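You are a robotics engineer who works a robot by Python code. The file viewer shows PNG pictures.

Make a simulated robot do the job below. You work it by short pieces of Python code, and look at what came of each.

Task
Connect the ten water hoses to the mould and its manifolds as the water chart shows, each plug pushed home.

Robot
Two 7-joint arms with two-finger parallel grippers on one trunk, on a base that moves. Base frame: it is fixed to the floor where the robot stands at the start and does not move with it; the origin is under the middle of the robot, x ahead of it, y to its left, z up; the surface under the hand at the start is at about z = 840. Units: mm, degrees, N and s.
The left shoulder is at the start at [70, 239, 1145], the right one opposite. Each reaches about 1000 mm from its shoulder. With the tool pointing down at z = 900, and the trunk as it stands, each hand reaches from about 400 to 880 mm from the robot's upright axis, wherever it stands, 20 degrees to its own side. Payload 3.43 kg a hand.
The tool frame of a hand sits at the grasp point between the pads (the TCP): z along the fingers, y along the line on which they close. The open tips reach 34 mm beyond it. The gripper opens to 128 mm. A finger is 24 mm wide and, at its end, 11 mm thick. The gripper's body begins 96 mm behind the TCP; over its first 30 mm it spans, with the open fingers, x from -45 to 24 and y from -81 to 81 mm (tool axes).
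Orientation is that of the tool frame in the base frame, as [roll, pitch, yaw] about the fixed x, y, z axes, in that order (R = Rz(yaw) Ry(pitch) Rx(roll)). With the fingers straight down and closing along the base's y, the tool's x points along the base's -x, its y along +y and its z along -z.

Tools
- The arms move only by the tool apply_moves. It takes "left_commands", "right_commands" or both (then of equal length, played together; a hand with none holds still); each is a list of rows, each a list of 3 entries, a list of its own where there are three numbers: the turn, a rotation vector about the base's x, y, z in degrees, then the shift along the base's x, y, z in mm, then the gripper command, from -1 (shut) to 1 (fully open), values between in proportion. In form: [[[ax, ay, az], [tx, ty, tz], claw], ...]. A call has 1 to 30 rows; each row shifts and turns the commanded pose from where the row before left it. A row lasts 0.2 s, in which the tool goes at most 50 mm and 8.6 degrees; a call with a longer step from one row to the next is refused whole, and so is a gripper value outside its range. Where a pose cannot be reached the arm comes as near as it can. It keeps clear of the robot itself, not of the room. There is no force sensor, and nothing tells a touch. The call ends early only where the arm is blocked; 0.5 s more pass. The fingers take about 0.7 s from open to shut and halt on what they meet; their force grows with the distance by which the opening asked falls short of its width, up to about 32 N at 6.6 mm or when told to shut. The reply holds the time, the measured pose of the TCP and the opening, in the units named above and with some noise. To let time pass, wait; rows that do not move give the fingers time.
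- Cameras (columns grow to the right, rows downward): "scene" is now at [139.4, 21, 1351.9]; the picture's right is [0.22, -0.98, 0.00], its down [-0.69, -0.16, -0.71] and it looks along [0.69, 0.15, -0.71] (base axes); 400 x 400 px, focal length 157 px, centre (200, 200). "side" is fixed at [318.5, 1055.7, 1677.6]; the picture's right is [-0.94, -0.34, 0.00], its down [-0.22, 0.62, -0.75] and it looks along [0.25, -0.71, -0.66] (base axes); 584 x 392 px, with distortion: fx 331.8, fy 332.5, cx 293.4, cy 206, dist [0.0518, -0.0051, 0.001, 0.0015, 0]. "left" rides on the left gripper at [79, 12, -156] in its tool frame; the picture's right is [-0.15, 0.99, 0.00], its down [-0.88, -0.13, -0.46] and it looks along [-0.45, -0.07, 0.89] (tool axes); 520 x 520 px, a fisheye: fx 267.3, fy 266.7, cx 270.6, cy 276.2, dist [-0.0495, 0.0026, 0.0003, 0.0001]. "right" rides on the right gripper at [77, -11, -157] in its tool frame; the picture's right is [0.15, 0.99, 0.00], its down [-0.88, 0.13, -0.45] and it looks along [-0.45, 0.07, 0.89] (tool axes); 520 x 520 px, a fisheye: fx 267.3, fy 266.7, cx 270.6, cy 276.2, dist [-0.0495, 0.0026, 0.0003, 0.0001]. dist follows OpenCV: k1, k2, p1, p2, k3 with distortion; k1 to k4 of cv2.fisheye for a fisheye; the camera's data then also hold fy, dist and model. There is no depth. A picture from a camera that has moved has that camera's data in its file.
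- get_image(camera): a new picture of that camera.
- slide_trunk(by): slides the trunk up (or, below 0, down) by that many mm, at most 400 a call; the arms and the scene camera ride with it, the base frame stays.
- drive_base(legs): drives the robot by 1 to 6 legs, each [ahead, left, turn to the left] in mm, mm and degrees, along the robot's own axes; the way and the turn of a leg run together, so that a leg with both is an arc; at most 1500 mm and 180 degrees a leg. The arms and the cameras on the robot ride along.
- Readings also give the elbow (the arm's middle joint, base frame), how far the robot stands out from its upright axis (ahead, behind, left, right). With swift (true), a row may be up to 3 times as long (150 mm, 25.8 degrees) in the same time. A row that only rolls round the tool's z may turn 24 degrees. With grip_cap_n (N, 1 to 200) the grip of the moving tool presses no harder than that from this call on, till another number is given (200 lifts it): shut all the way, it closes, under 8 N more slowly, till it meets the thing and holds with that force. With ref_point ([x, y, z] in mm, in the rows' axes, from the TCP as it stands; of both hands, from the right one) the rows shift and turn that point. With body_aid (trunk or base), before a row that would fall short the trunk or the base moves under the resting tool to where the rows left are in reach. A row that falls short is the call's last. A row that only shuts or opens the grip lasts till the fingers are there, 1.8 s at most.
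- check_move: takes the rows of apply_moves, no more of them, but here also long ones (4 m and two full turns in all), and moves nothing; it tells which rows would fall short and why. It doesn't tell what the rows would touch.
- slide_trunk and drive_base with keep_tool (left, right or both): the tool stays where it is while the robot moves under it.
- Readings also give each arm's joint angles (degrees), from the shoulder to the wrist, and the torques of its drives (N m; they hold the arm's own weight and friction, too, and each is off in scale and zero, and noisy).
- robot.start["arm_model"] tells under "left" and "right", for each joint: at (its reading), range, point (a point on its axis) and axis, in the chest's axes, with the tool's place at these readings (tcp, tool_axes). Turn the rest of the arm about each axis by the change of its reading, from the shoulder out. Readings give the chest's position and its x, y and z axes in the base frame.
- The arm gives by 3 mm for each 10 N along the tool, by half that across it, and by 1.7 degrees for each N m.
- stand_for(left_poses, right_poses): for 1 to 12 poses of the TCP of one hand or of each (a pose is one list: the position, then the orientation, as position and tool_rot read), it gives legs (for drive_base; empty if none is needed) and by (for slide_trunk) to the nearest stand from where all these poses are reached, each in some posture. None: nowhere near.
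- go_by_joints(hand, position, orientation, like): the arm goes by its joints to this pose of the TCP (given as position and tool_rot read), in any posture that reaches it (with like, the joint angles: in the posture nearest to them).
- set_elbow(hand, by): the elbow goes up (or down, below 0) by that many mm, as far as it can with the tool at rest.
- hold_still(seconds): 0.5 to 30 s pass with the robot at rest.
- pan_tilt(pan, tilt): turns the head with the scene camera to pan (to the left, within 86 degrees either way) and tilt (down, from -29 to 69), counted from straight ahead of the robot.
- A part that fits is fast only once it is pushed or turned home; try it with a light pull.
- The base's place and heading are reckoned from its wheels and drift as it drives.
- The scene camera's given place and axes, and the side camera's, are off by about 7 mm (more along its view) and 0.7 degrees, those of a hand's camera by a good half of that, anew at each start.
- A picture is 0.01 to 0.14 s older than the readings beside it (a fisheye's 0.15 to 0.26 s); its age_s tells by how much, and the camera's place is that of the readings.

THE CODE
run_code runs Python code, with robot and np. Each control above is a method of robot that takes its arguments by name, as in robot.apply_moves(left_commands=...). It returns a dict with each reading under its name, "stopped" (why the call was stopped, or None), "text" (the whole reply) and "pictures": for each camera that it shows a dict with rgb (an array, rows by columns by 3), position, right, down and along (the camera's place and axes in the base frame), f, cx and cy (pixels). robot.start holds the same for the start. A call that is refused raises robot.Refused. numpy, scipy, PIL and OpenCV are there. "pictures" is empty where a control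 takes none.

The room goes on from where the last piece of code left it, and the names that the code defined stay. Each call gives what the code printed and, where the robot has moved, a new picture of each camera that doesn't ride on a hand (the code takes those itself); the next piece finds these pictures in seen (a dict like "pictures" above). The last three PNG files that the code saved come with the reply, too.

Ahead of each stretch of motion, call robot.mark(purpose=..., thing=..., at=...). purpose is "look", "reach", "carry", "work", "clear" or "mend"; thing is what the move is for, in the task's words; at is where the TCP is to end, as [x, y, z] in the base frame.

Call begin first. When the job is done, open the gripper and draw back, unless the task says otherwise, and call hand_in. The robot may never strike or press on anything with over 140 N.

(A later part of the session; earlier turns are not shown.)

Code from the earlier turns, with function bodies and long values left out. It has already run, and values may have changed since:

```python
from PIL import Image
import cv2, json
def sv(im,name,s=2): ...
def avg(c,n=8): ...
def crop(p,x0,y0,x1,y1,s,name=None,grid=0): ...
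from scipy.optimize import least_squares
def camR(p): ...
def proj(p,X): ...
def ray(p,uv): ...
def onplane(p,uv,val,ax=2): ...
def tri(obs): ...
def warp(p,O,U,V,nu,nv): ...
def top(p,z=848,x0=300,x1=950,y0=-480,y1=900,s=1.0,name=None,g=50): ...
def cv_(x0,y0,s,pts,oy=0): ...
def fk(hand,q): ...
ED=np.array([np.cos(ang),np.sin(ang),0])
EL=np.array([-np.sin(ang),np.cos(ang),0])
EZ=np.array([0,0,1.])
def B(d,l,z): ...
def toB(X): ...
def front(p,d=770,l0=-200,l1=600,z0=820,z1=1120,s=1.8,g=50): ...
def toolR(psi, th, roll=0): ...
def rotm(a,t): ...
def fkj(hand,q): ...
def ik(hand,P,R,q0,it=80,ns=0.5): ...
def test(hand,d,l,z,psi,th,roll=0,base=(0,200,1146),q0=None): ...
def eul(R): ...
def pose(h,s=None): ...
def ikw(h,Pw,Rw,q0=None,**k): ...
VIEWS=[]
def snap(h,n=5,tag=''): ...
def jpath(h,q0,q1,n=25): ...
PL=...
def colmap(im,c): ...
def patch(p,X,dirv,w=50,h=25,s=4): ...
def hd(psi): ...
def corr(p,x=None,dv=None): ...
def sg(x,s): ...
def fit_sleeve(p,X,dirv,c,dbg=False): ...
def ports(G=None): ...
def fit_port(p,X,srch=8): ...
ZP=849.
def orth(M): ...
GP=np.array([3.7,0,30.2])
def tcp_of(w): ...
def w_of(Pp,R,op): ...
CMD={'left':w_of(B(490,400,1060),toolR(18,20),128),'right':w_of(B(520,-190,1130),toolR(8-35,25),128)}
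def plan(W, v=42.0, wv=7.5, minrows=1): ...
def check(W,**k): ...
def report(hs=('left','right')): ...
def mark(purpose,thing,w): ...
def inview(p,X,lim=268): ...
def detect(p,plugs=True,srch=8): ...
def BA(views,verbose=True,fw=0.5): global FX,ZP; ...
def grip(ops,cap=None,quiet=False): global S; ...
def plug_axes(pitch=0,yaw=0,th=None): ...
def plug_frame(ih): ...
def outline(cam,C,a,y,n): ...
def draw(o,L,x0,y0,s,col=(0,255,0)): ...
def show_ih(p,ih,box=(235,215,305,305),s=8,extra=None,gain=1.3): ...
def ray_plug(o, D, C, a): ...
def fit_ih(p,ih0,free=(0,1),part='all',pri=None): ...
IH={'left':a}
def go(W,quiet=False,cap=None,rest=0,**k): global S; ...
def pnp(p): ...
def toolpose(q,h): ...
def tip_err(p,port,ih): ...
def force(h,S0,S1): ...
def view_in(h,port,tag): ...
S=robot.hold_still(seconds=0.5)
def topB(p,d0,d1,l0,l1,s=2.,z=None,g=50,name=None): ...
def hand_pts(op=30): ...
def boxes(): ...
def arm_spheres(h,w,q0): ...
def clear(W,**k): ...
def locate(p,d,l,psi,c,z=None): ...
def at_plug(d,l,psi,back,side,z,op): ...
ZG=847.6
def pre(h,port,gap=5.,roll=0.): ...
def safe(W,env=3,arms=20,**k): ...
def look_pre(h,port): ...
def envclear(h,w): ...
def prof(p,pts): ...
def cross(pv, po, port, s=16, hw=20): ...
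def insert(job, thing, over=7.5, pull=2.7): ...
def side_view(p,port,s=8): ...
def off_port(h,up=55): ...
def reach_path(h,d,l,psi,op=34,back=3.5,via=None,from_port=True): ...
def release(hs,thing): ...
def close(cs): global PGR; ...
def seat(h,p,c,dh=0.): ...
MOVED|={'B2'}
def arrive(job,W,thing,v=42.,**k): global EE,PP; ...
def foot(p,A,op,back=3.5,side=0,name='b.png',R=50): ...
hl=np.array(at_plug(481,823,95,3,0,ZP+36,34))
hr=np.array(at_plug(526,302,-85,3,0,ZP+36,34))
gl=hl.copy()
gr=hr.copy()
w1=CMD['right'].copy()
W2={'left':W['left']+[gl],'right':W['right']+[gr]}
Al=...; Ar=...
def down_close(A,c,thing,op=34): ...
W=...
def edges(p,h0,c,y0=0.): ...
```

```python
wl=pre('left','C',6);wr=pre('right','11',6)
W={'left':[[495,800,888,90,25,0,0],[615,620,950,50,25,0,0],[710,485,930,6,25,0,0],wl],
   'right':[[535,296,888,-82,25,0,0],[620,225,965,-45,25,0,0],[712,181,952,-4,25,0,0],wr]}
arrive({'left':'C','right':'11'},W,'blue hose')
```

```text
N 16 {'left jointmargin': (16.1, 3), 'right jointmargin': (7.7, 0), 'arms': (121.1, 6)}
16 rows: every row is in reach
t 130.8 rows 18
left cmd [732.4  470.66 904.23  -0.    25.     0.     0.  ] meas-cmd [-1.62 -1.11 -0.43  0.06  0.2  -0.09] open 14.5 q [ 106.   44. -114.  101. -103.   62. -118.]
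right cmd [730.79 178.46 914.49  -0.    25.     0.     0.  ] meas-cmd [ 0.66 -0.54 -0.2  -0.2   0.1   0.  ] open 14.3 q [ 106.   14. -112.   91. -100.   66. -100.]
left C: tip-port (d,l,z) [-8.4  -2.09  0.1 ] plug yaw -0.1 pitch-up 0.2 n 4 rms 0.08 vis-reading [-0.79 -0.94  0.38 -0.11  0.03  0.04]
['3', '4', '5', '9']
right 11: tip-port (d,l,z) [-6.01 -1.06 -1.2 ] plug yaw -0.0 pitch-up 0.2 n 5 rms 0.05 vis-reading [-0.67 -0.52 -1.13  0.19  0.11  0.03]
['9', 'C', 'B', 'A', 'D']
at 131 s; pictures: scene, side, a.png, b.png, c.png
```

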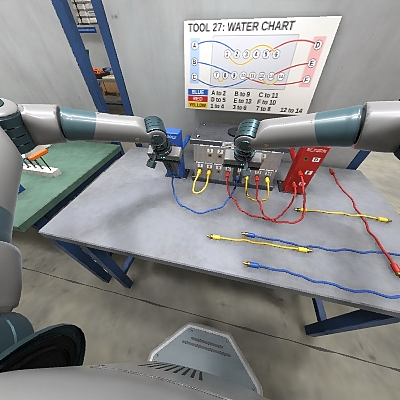

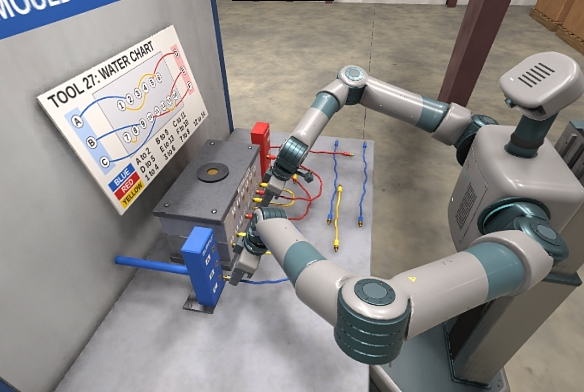

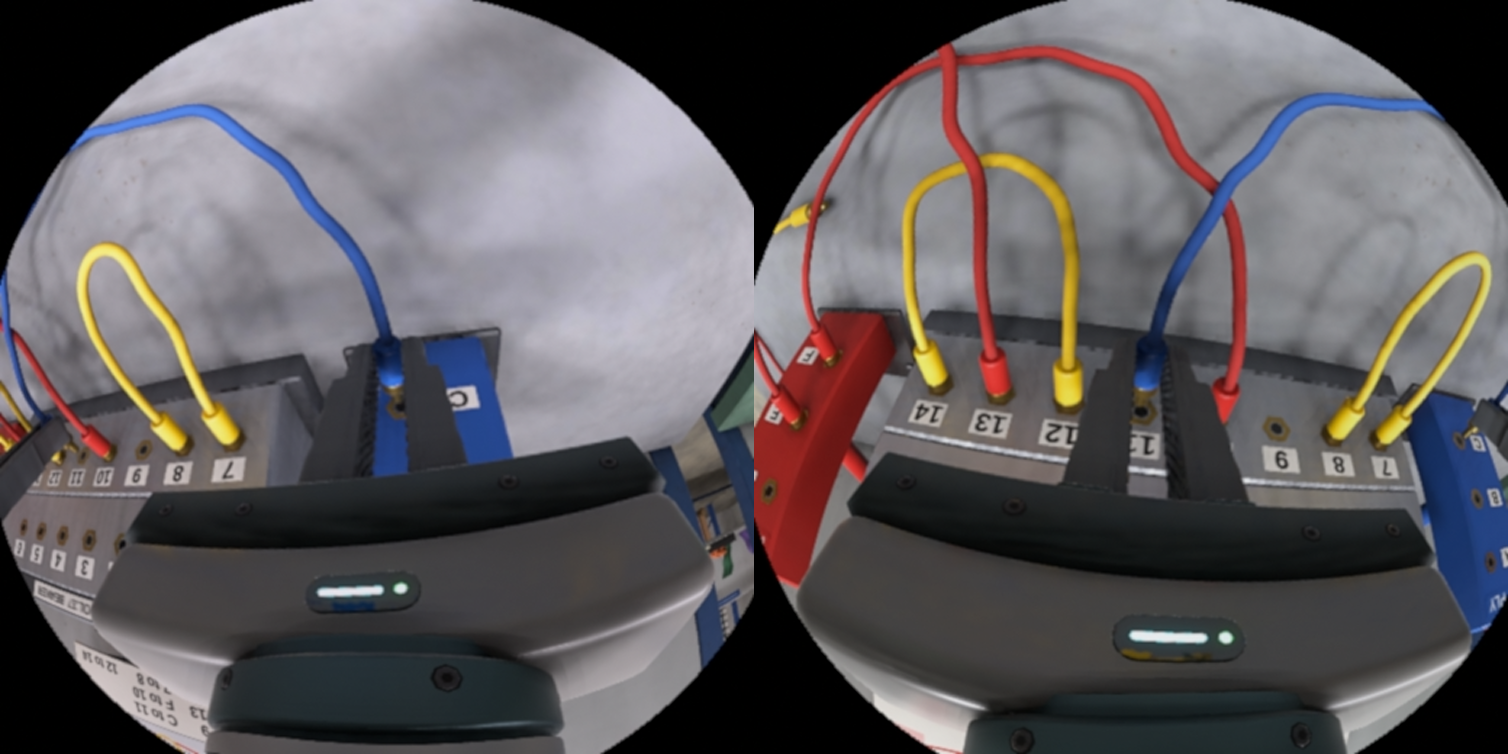

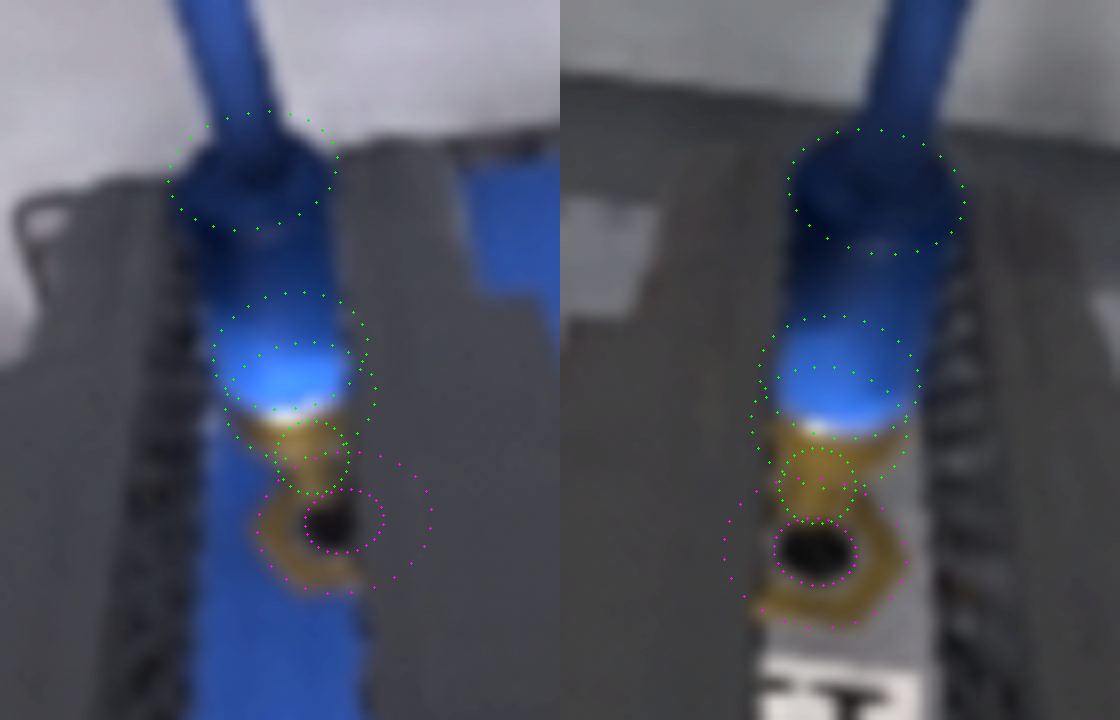

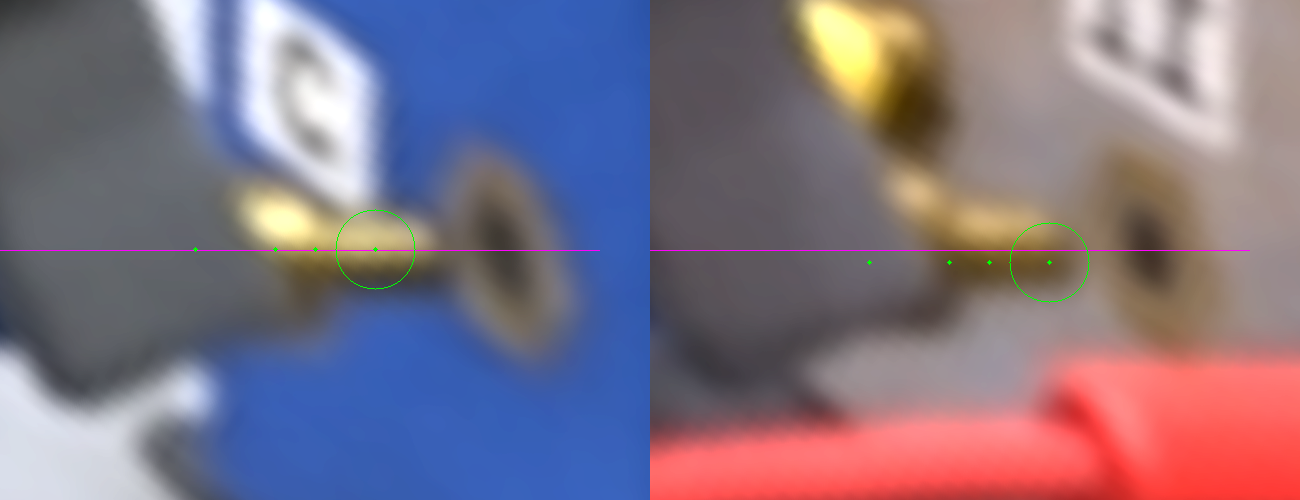

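```python
el=EE['left'].copy();el[0]=-7.4;el[1]=-1.7;el[2]=0;er=EE['right'].copy();er[2]=-0.3
ok=insert({'left':('C',el),'right':('11',er)},'blue hose')
pS=snap('scene',4);topB(corr(pS),330,800,-500,550,1.35,name='a.png',g=50)
pW=[p for p in VIEWS if p['tag']=='wait'][0];print(PL['B3l'],PL['B3r'])
```

```text
left feed depth 8.5 F [3.79 0.75 1.34]
right feed depth 7.1 F [ 5.91  2.58 -2.2 ]
left press depth 17.0 F [14.7   0.64  1.04]
right press depth 14.9 F [12.64  3.22 -0.46]
left pull: cmd 12.8 depth 15.7 F [-3.89  2.85  1.05] open 14.5 t 134.3
left C: tip-port (d,l,z) [15.16 -0.42 -0.17] plug yaw -0.3 pitch-up 0.2 n 5 rms 0.08 vis-reading [-0.34 -0.36 -0.39  0.04  0.04 -0.05]
C HOME
right pull: cmd 12.2 depth 15.6 F [-8.87  0.14 -0.59] open 14.3 t 134.3
right 11: tip-port (d,l,z) [16.04  0.19 -0.34] plug yaw 0.2 pitch-up 0.7 n 2 rms 0.05 vis-reading [-0.19  0.2  -0.71  0.18 -0.01  0.09]
11 HOME
('b', 390.07787788009114, 91.53159997177987, 90) ('b', 391.88217683621764, -427.2914383560124, -90)
at 134 s; pictures: scene, side, ins.png, a.png
```

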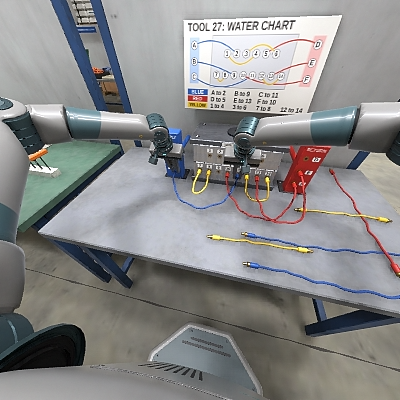

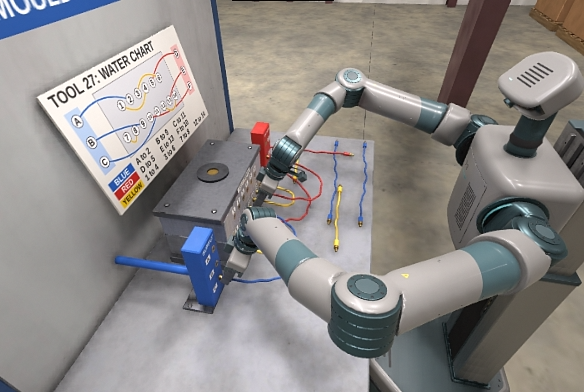

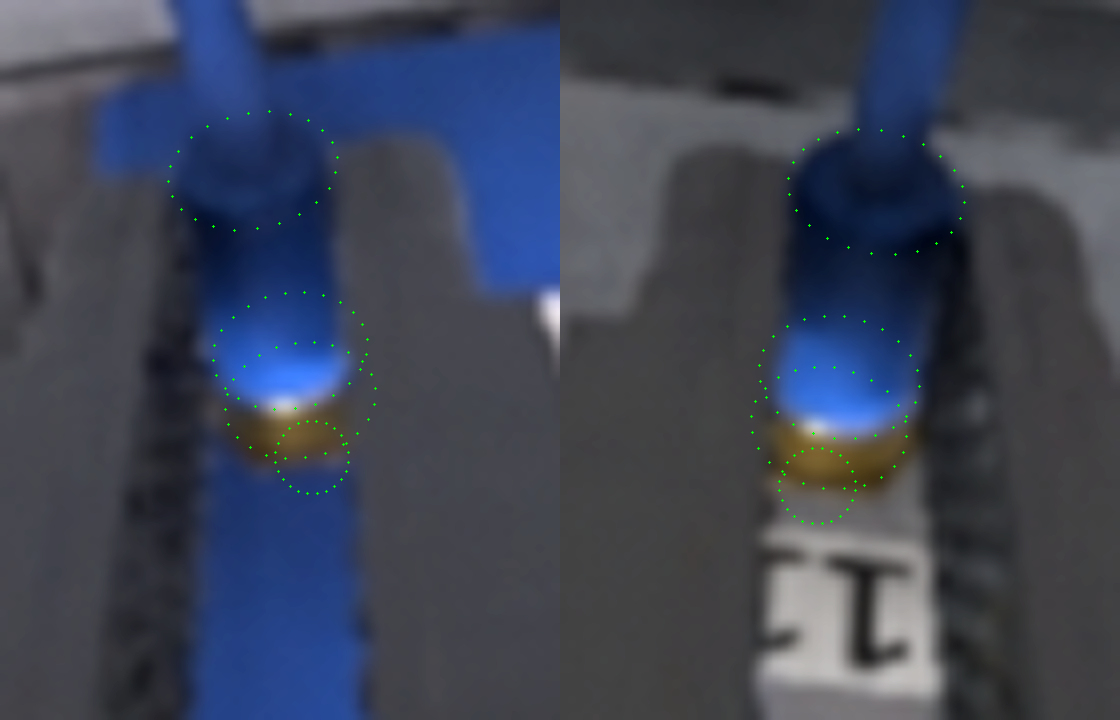

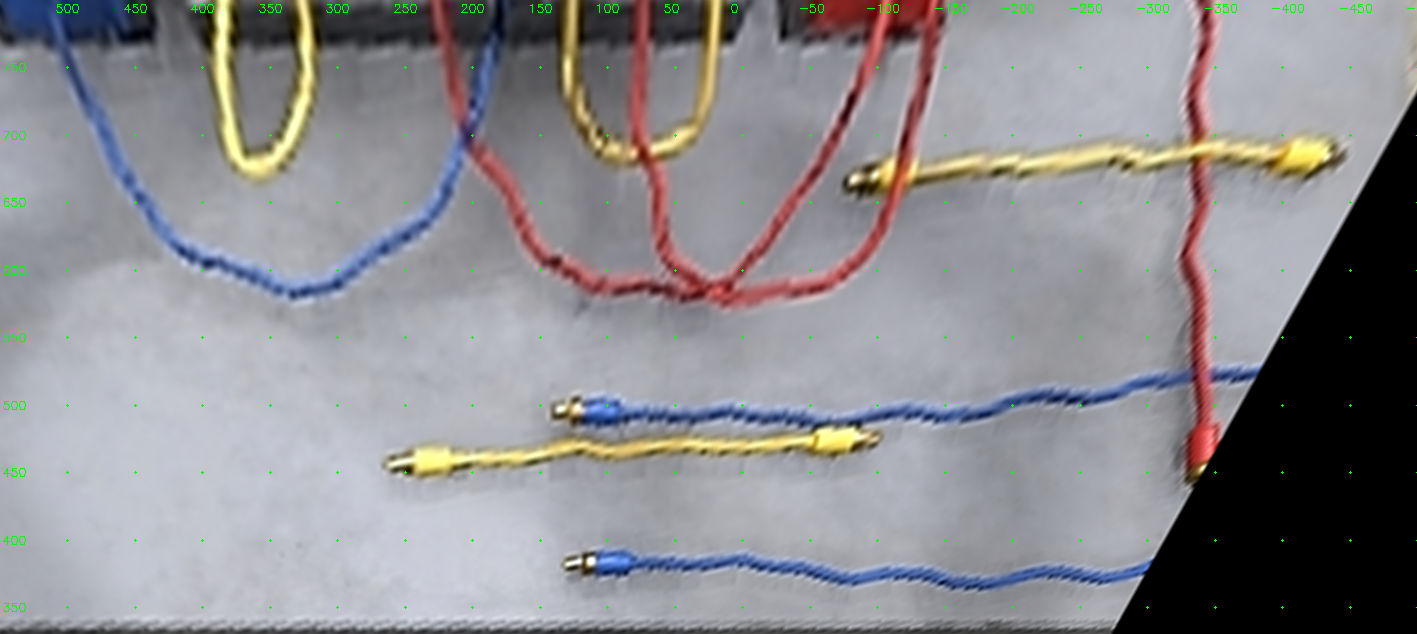

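```python
CMD['left'][6]=CMD['right'][6]=28
hl=np.array(at_plug(390,93,90,3,0,ZP+36,34));hr=np.array(at_plug(392,-427,-90,3,0,ZP+36,34))
gl=hl.copy();gl[2]=ZG;gr=hr.copy();gr[2]=ZG
W={'left':[off_port('left'),[560,330,1000,45,25,0,34],[420,130,935,82,25,0,34],hl],'right':[off_port('right'),[580,-130,1020,-42,25,0,34],[420,-390,935,-82,25,0,34],hr]}
W2={'left':W['left']+[gl],'right':W['right']+[gr]}
if safe(W2):
    release(['left','right'],'blue hose, plugs in C and 11')
    mark('reach','second blue hose, both plugs',gl);go(W,rest=2)
    pl=snap('left',4,'hovB3l');pr=snap('right',4,'hovB3r');Al=locate(pl,390,93,90,'b');Ar=locate(pr,392,-427,-90,'b')
    Image.fromarray(np.hstack([foot(pl,Al,34,name=None,R=40),foot(pr,Ar,34,name=None,R=40)])).save('a.png')
    Image.fromarray(np.hstack([pl['rgb'],pr['rgb']])).save('b.png')
```

```text
N 22 {'left jointmargin': (6.0, 21), 'left sup': (9.7, 0), 'right jointmargin': (9.2, 18), 'right mould': (13.4, 0), 'arms': (160.9, 0)}
22 rows: every row is in reach
t 140.7 rows 23
left cmd [390.    90.   883.57  90.    25.     0.    34.  ] meas-cmd [-0.44 -0.42  0.5  -0.1  -0.    0.  ] open 33.5 q [ 110.  -17. -109.   98.  -65.   87.   16.]
right cmd [ 392.   -424.    883.57  -90.     25.      0.     34.  ] meas-cmd [-0.39 -0.51 -1.38  0.06  0.1  -0.09] open 34.3 q [ 126.   92. -128.  125. -114.  103.  -59.]
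plug at 390.2 96.9 psi 90.3 rms 0.10
plug at 391.8 -425.3 psi -90.1 rms 0.09
at 141 s; pictures: scene, side, a.png, b.png
```

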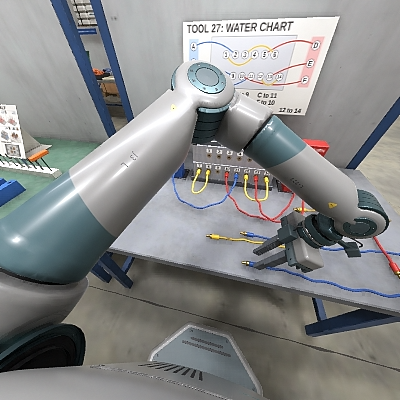

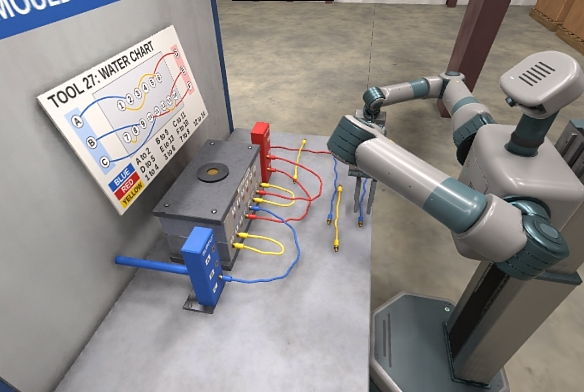

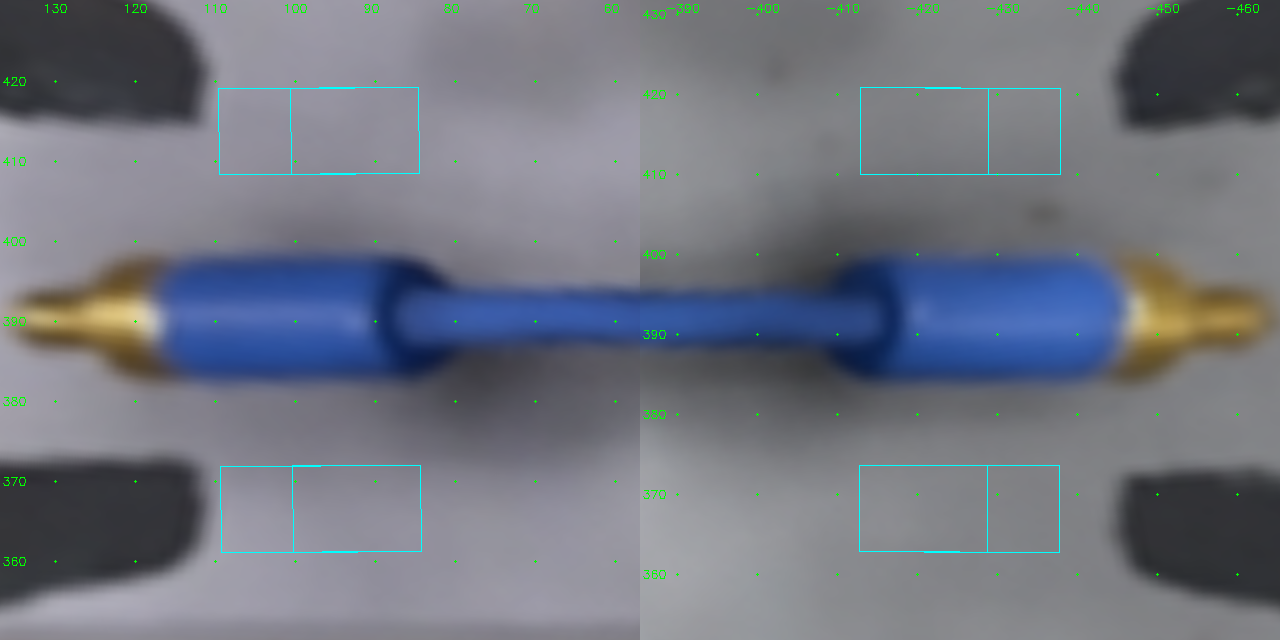

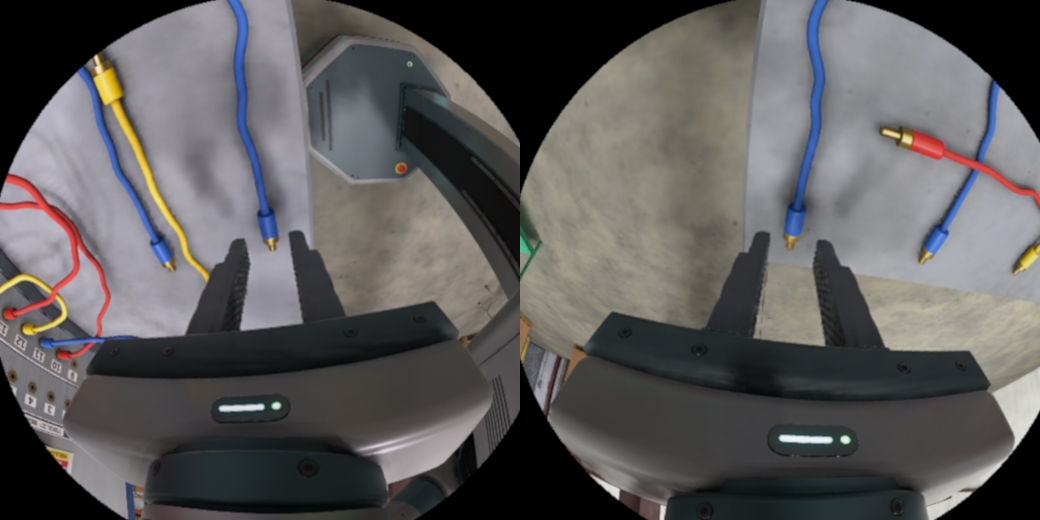

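```python
pB3l,pB3r=pl,pr
down_close({'left':Al,'right':Ar},'b','second blue hose, both plugs');MOVED.add('B3')
if all(0<IH[h][0]<8 and 13<S[h+'_opening']<16 for h in IH):
    wl=pre('left','B',6,roll=-3);wr=pre('right','9',6,roll=3)
    W={'left':[[395,105,905,89,25,0,0],[440,300,1020,80,25,0,0],[570,490,1045,45,25,0,0],[705,474,1000,6,25,-3,0],wl],
       'right':[[397,-400,905,-89,25,0,0],[440,-175,1020,-80,25,0,0],[570,150,1045,-45,25,0,0],[705,262,975,-5,25,3,0],wr]}
    arrive({'left':'B','right':'9'},W,'second blue hose')
```

```text
t 143.0
left cmd [390.21  93.43 847.6   90.34  25.     0.     0.  ] meas-cmd [-0.09 -1.12 -0.03  0.1   0.    0.09] open 14.6 q [ 107.  -18. -112.   98.  -68.   85.   18.]
right cmd [ 391.82 -421.84  847.6   -90.14   25.      0.      0.  ] meas-cmd [-0.05 -0.01 -1.03  0.2   0.   -0.09] open 14.5 q [ 122.   91. -130.  125. -116.   98.  -56.]
left seat [ 3.56  0.27 -0.39  0.    0.  ]
right seat [ 6.   -0.21 -0.09  0.    0.  ]
N 25 {'left jointmargin': (6.6, 0), 'right jointmargin': (2.0, 5), 'arms': (73.5, 18)}
25 rows: every row is in reach
t 149.3 rows 27
left cmd [731.42 470.62 964.39  -0.    25.    -3.     0.  ] meas-cmd [-0.7  -1.23  0.24 -0.26  0.13  0.1 ] open 14.6 q [ 106.   46. -104.  100.  -99.   69. -123.]
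right cmd [729.12 266.66 913.89  -0.    25.     3.     0.  ] meas-cmd [-1.16 -1.46 -0.1   0.19 -0.06 -0.01] open 14.4 q [ 100.    7. -103.   83. -103.   71.  -99.]
left B: tip-port (d,l,z) [-6.67 -0.7  -0.43] plug yaw -0.1 pitch-up 0.2 n 3 rms 0.04 vis-reading [ 0.02  0.6  -0.83  0.14  0.11  0.05]
['1', '2', '9']
Traceback (most recent call last):
  File "code27", line 10, in tip_err
    q,dv,rms,ks=pnp(p);h=p['cam'];Pp,R=toolpose(q,h);C,a,y,n=plug_frame(ih)
                ~~~^^^
  File "code27", line 6, in pnp
    r=least_squares(res,np.zeros(6),loss='soft_l1',f_scale=1.5);return corr(p,None,r.x),r.x,np.sqrt(np.mean(r.fun[:-6]**2))*.25,ks
  File "code27", line 5, in res
    def res(dv): return np.r_[((proj(corr(p,None,dv),[X[k] for k in ks])-np.array([p['obs'][k] for k in ks]))/0.25).ravel(),dv/np.array([1.5,1.5,1.5,.2,.2,.2])]
                                ~~~~^^^^^^^^^^^^^^^^^^^^^^^^^^^^^^^^^^^^
  File "code3", line 10, in proj
    Y=(X-np.array(p['position']))@camR(p).T
       ~^~~~~~~~~~~~~~~~~~~~~~~~
ValueError: operands could not be broadcast together with shapes (1,0) (3,)
at 149 s; pictures: scene, side, seat.png
```

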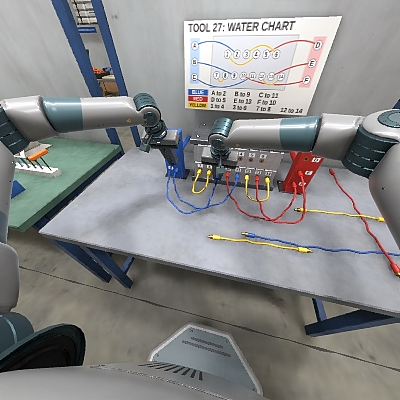

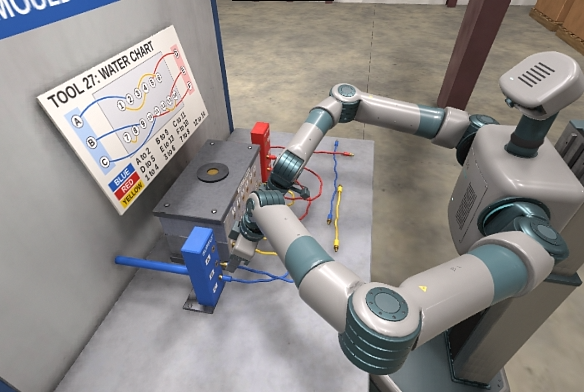

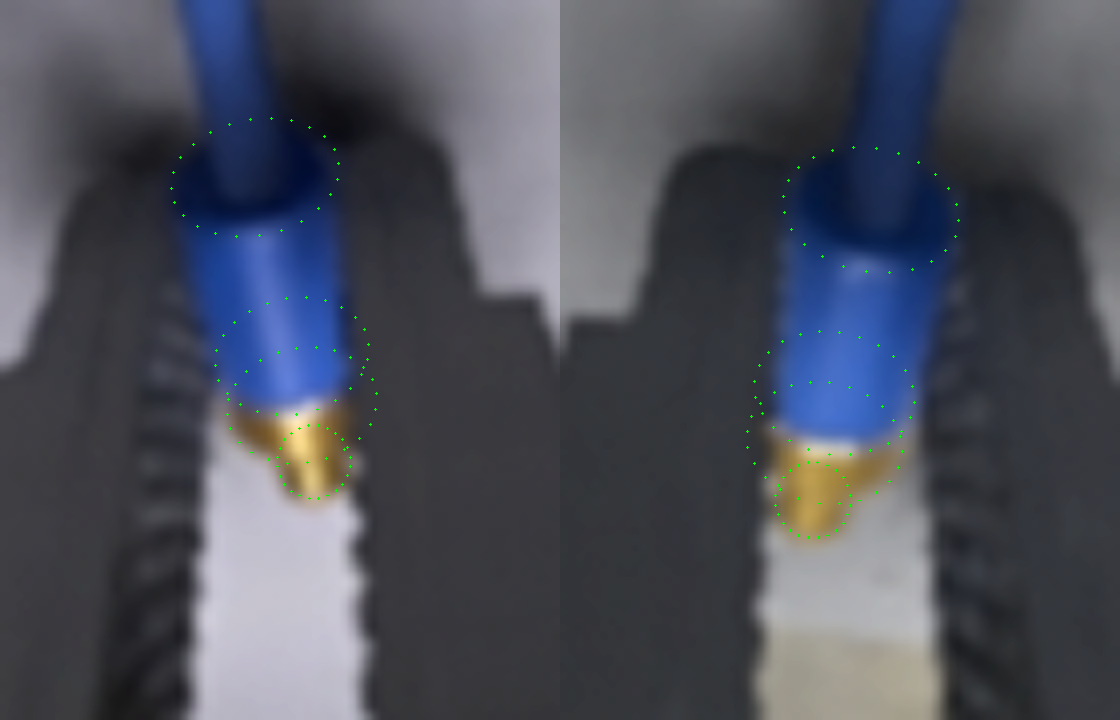

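```python
LOFF={k:(np.array([0,0,24.]) if k.isdigit() else np.array([0,36.*(1 if k in'ABC' else -1),0])) for k in ports()}
def labels(G=None): return {'L'+k:X+B(*LOFF[k]) for k,X in ports(G).items()}
def fit_label(q,X):
    s=3;w=22;O=np.array(X)+EL*w+EZ*w;im=warp(q,O,-EL/s,-EZ/s,2*w*s,2*w*s).astype(np.float32);g=im.min(2)
    c=g[(w-8)*s:(w+8)*s,(w-11)*s:(w+11)*s];hi=np.percentile(c,88)
    ring=np.r_[g[(w-8)*s:(w+8)*s,(w-18)*s:(w-16)*s].ravel(),g[(w-8)*s:(w+8)*s,(w+16)*s:(w+18)*s].ravel()];lo=np.median(ring)
    if hi-lo<35: return None
    m=(g>(hi+lo)/2).astype(np.uint8);m=cv2.morphologyEx(m,cv2.MORPH_CLOSE,np.ones((5,5),np.uint8))
    n,lab,st,ce=cv2.connectedComponentsWithStats(m);ids=[i for i in range(1,n) if np.hypot(*(ce[i]-w*s))<10*s and st[i,4]>30*s*s]
    if not ids: return None
    pts=np.argwhere(np.isin(lab,ids))[:,::-1];hull=cv2.convexHull(pts.astype(np.int32));M=cv2.moments(hull)
    x,y,ww,hh=cv2.boundingRect(hull);u,v=M['m10']/M['m00']/s-w,M['m01']/M['m00']/s-w
    return dict(X=X-EL*u-EZ*v,w=ww/s,h=hh/s,fill=M['m00']/(ww*hh))
acc={}
for p in VIEWS:
    if p['cam'] in('left','right') and len([k for k in p.get('obs',{}) if k in ports()])>=6 and p['tag'] in('hoverY1l-b','pre12','in1b','in3','in4','pull','pre14','pre10','pre13','wait','x'):
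        q=pnp(p)[0]
        for k,X in labels().items():
            if inview(q,X) and np.linalg.norm(X-q['position'])<330:
                f=fit_label(q,X)
                if f and f['fill']>0.86: acc.setdefault(k,[]).append([*toB(f['X']-X)[1:],f['w'],f['h'],f['fill']])
for k in acc: print(k,len(acc[k]),np.median(acc[k],0),np.std(acc[k],0))
```

```text
L4 2 [ 0.4  -0.88 24.17 17.33  0.96] [0.06 0.01 0.17 0.   0.  ]
L10 14 [ 0.19 -0.99 24.5  17.67  0.95] [1.81 0.42 3.39 0.93 0.03]
L11 11 [ 0.16 -1.04 24.67 18.    0.95] [0.29 0.1  0.35 0.4  0.01]
L12 13 [-0.21 -0.94 24.   18.    0.94] [2.23 2.53 3.3  5.51 0.03]
L13 7 [-0.3  -1.15 25.   18.    0.95] [1.27 0.12 2.22 0.43 0.02]
L1 5 [ 0.65 -0.94 24.33 17.33  0.95] [0.07 0.09 0.13 0.16 0.  ]
L7 9 [ 0.45 -1.02 24.67 17.67  0.95] [0.15 0.05 0.29 0.31 0.01]
L8 10 [ 0.36 -1.02 24.33 17.67  0.95] [1.17 2.11 1.54 4.59 0.03]
L9 11 [ 0.22 -1.05 24.67 17.67  0.95] [0.35 0.1  0.5  0.45 0.01]
L14 10 [-0.22 -1.04 24.67 18.    0.94] [1.67 0.16 2.9  0.62 0.02]
LE 7 [-0.09 -0.07 26.   18.33  0.94] [0.08 0.12 0.43 0.12 0.01]
LD 6 [-0.17 -0.05 26.   18.    0.95] [0.23 0.11 0.19 0.19 0.  ]
LF 2 [ 0.04 -0.   25.17 18.33  0.95] [0.06 0.01 0.17 0.   0.01]
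L6 1 [-0.25 -1.11 25.   17.67  0.95] [0. 0. 0. 0. 0.]
LC 1 [-0.04 -0.11 25.67 18.67  0.94] [0. 0. 0. 0. 0.]
LB 1 [ 0.17 -0.02 25.33 18.33  0.95] [0. 0. 0. 0. 0.]
at 149 s; pictures: none, as the robot has not moved
```

```python
for k in LOFF:
    if k.isdigit(): LOFF[k]=np.array([0,0.1,23.])
_detect0=detect
def detect(p,plugs=True,srch=8):
    row=_detect0(p,plugs,srch);q=corr(p)
    for k,X in labels().items():
        los=X-q['position'];dist=np.linalg.norm(los)
        if inview(q,X,255) and dist<420 and los@ED/dist>0.35:
            f=fit_label(q,X)
            if f and f['fill']>0.915 and 23.4<f['w']<27 and 16.8<f['h']<19.6: p['obs'][k]=proj(q,f['X'])[0]
    return row
def pnp(p,pri=(1.5,.2)):
    X={**ports(),**labels()};ks=[k for k in p['obs'] if k in X]
    if not ks: return corr(p),np.zeros(6),0,ks
    sgm=np.array([0.4 if k[0]=='L' else 0.25 for k in ks])[:,None];pv=np.repeat(pri,3)
    def res(dv): return np.r_[((proj(corr(p,None,dv),[X[k] for k in ks])-np.array([p['obs'][k] for k in ks]))/sgm).ravel(),dv/pv]
    r=least_squares(res,np.zeros(6),loss='soft_l1',f_scale=1.5);return corr(p,None,r.x),r.x,np.sqrt(np.mean(r.fun[:-6]**2))*.25,ks
def relook(job):
    global PP,EE
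    PP={};EE={};ims=[]
    for h,port in job.items():
        PP[h],EE[h],im=look_pre(h,port);ims.append(im);print(list(PP[h]['obs']))
    Image.fromarray(np.hstack([cv2.resize(PP[h]['rgb'],None,fx=1.45,fy=1.45,interpolation=cv2.INTER_CUBIC) for h in job])).save('a.png')
    Image.fromarray(np.hstack(ims)).save('b.png')
    if len(job)==2: Image.fromarray(np.hstack([cross(PP['right'],PP['left'],job['left']),cross(PP['left'],PP['right'],job['right'])])).save('c.png')
relook({'left':'B','right':'9'})
```

```text
left B: tip-port (d,l,z) [-7.54  0.17 -0.01] plug yaw -0.1 pitch-up 0.2 n 9 rms 0.09 vis-reading [-0.85  1.43 -0.41  0.19  0.11  0.04]
['1', '2', '9', 'L2', 'L3', 'L7', 'L8', 'L9', 'LC']
right 9: tip-port (d,l,z) [-5.87 -0.17 -1.57] plug yaw 0.2 pitch-up -0.0 n 6 rms 0.05 vis-reading [ 1.29  1.11 -1.44  0.05  0.02 -0.05]
['L7', 'L11', 'L12', 'L13', 'L14', 'LA']
at 149 s; pictures: a.png, b.png, c.png
```

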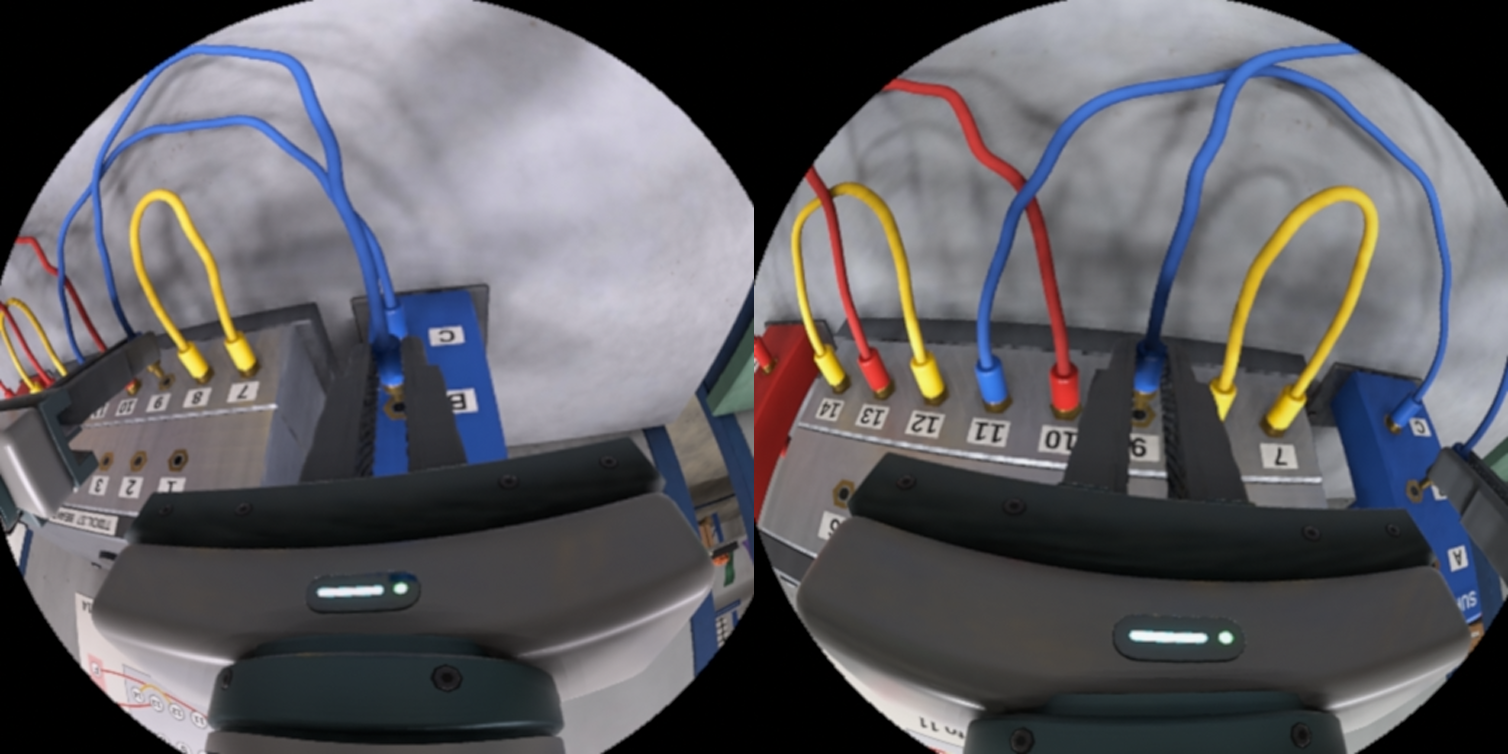

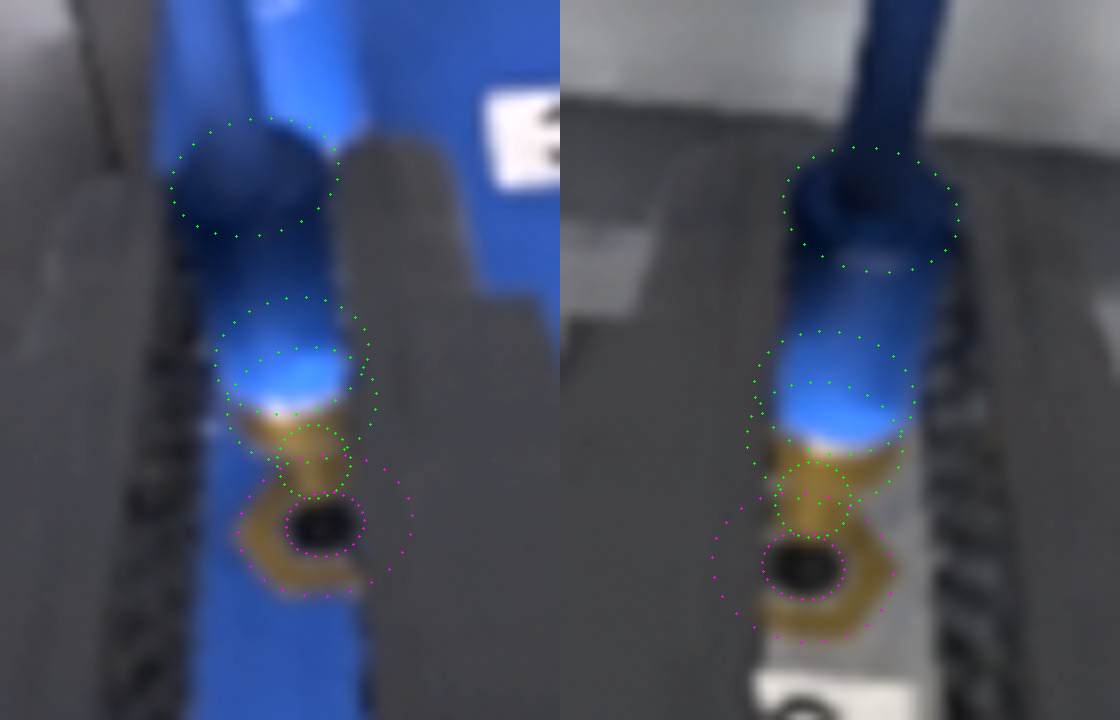

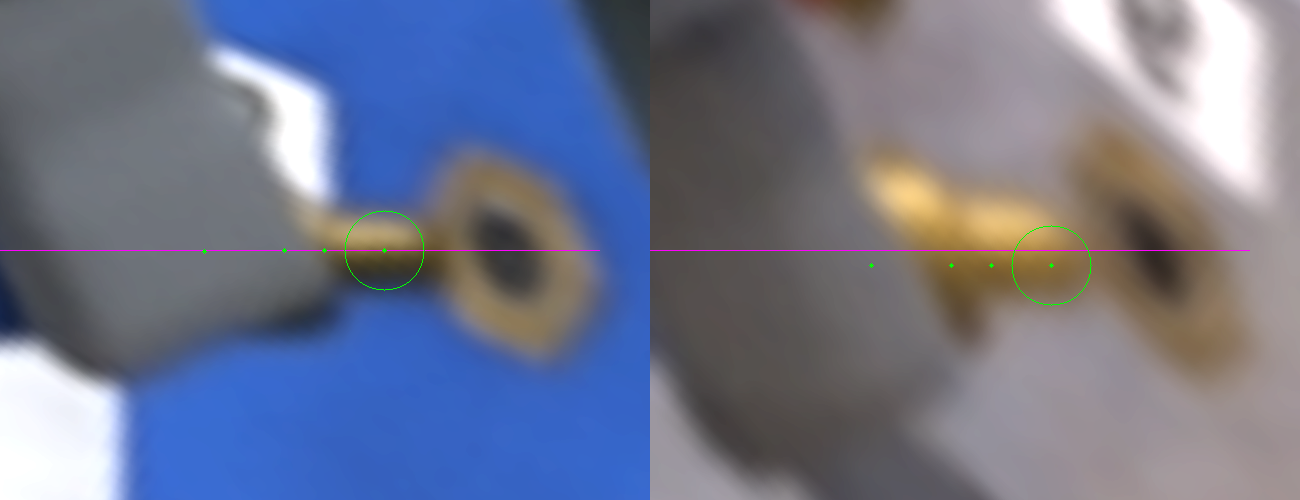

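```python
el=EE['left'].copy();er=EE['right'].copy();er[2]=0.0;er[0]=-7.2;el[0]=-7.2
ok=insert({'left':('B',el),'right':('9',er)},'second blue hose')
pS=snap('scene',4);topB(corr(pS),330,1050,-500,550,1.3,name='a.png',g=50)
```

```text
left feed depth 8.1 F [ 4.31 -1.52  0.06]
right feed depth 8.5 F [ 4.29 -0.29  0.38]
left press depth 14.8 F [15.62 -2.21  0.06]
right press depth 17.6 F [13.9   1.61  1.35]
left pull: cmd 12.1 depth 15.4 F [-5.34 -1.72  0.44] open 14.6 t 153.0
left B: tip-port (d,l,z) [14.78 -0.24  0.28] plug yaw -0.1 pitch-up 0.2 n 8 rms 0.11 vis-reading [-1.09  1.09  0.67  0.14 -0.01  0.11]
B HOME
right pull: cmd 12.8 depth 16.2 F [-4.24 -1.52  0.41] open 14.4 t 153.0
right 9: tip-port (d,l,z) [16.71  0.09 -1.28] plug yaw 0.2 pitch-up 0.1 n 8 rms 0.10 vis-reading [ 0.45  1.18 -1.53  0.19 -0.1   0.  ]
9 HOME
at 153 s; pictures: scene, side, ins.png, a.png
```

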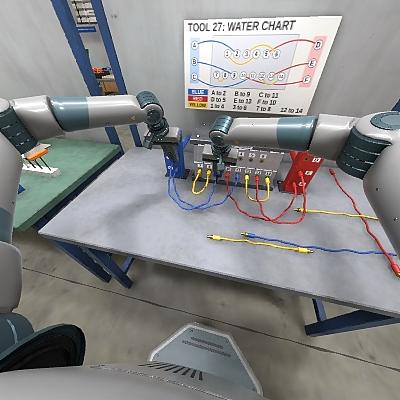

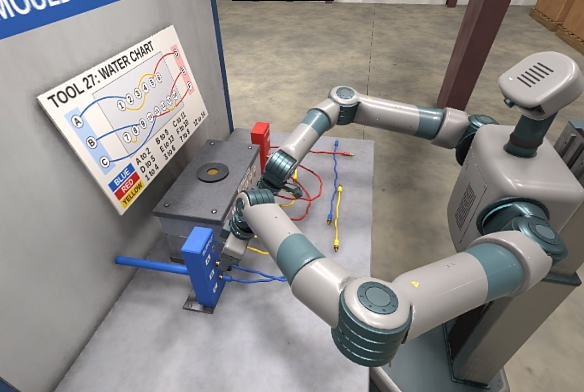

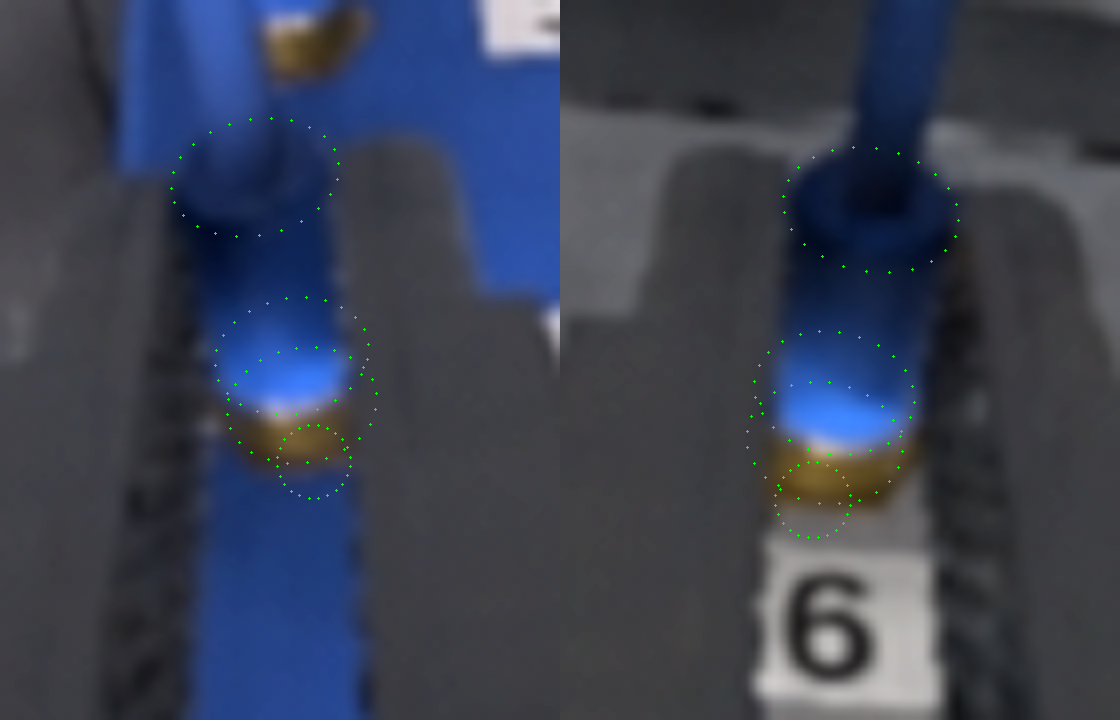

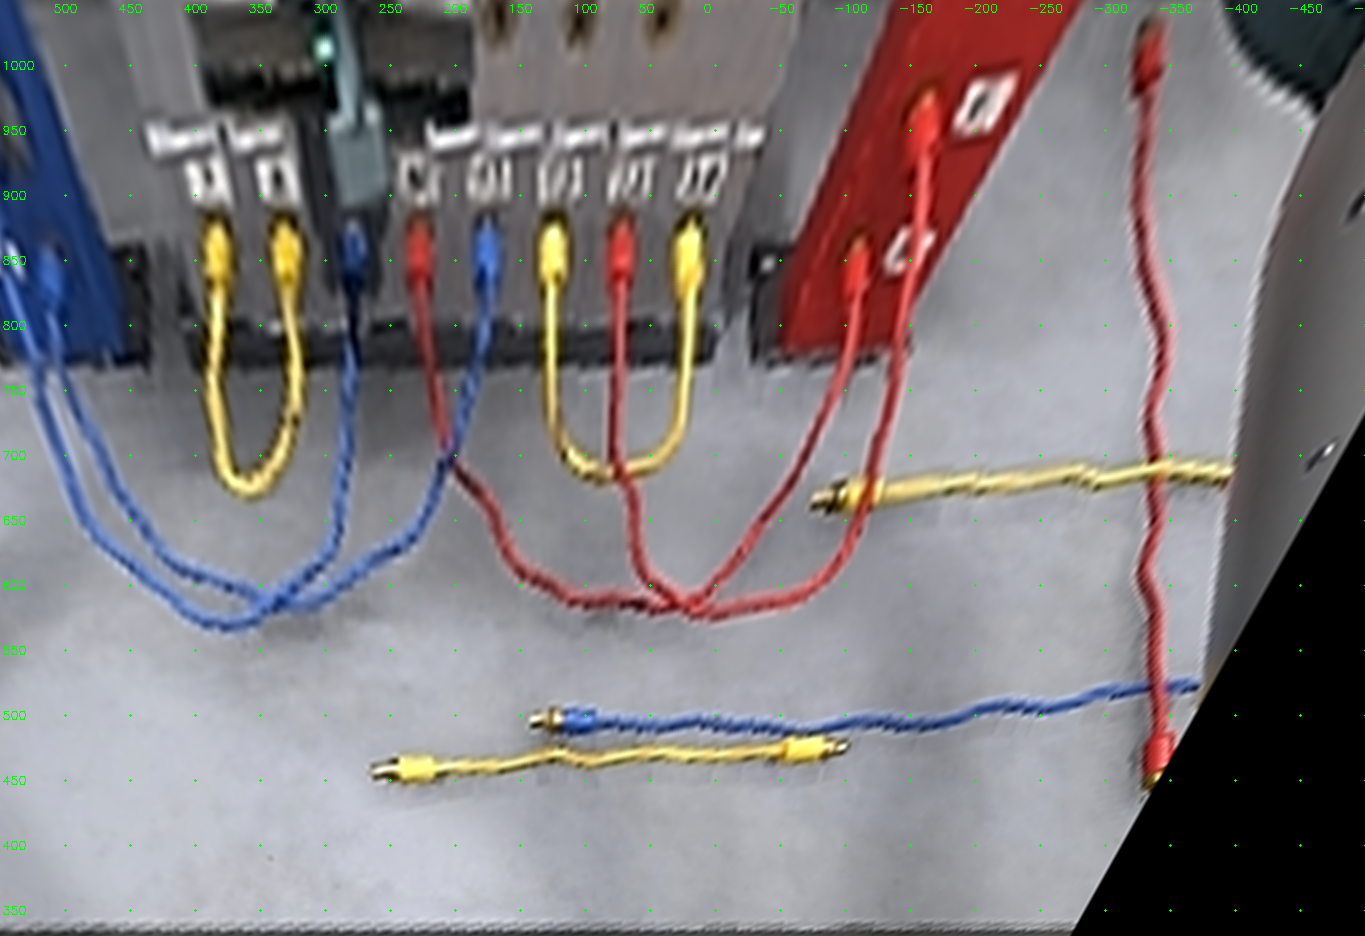

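```python
_seat0=seat
def seat(h,p,c,dh=0.): return _seat0(h,p,c,dh+(0.9 if h=='right' else 0))
print(PL['Y2l'],PL['Y2r'])
CMD['left'][6]=CMD['right'][6]=28
hl=np.array(at_plug(PL['Y2l'][1],PL['Y2l'][2],92,3,0,ZP+36,34))
W={'left':[off_port('left'),[580,400,1020,42,25,0,34],[480,255,930,85,25,0,34],hl],'right':[off_port('right'),[590,20,1020,-35,25,0,34],[490,-150,1000,-70,25,0,34],[460,-170,990,-80,25,0,34]]}
if safe(W):
    release(['left','right'],'second blue hose, plugs in B and 9')
    mark('reach','third yellow hose, left plug',hl);go(W,rest=2)
    pl=snap('left',4,'hovY2l');pr=snap('right',4,'waitY2');Al=locate(pl,*PL['Y2l'][1:],'y')
    Image.fromarray(np.hstack([cv2.resize(p['rgb'],None,fx=1.45,fy=1.45,interpolation=cv2.INTER_CUBIC) for p in(pl,pr)])).save('a.png')
```

```text
('y', 464.7687716481743, 227.1192181275451, 92) ('y', 478.1398172957149, -64.98458524316756, -88)
N 18 {'left jointmargin': (21.6, 10), 'left sup': (11.6, 0), 'right jointmargin': (11.9, 18), 'right mould': (13.2, 0), 'arms': (65.4, 18)}
18 rows: every row is in reach
t 158.7 rows 20
left cmd [464.87 224.12 883.57  92.    25.     0.    34.  ] meas-cmd [-0.81 -0.72  0.08 -0.16 -0.1   0.09] open 34.3 q [ 106.    3. -110.  108.  -75.   92.   11.]
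right cmd [ 460. -170.  990.  -80.   25.    0.   34.] meas-cmd [ 0.67 -0.65 -1.13  0.37  0.   -0.27] open 34.3 q [ 120.   55. -111.  132.  -86.  104.  -28.]
plug at 465.5 230.1 psi 92.9 rms 0.09
at 159 s; pictures: scene, side, a.png
```

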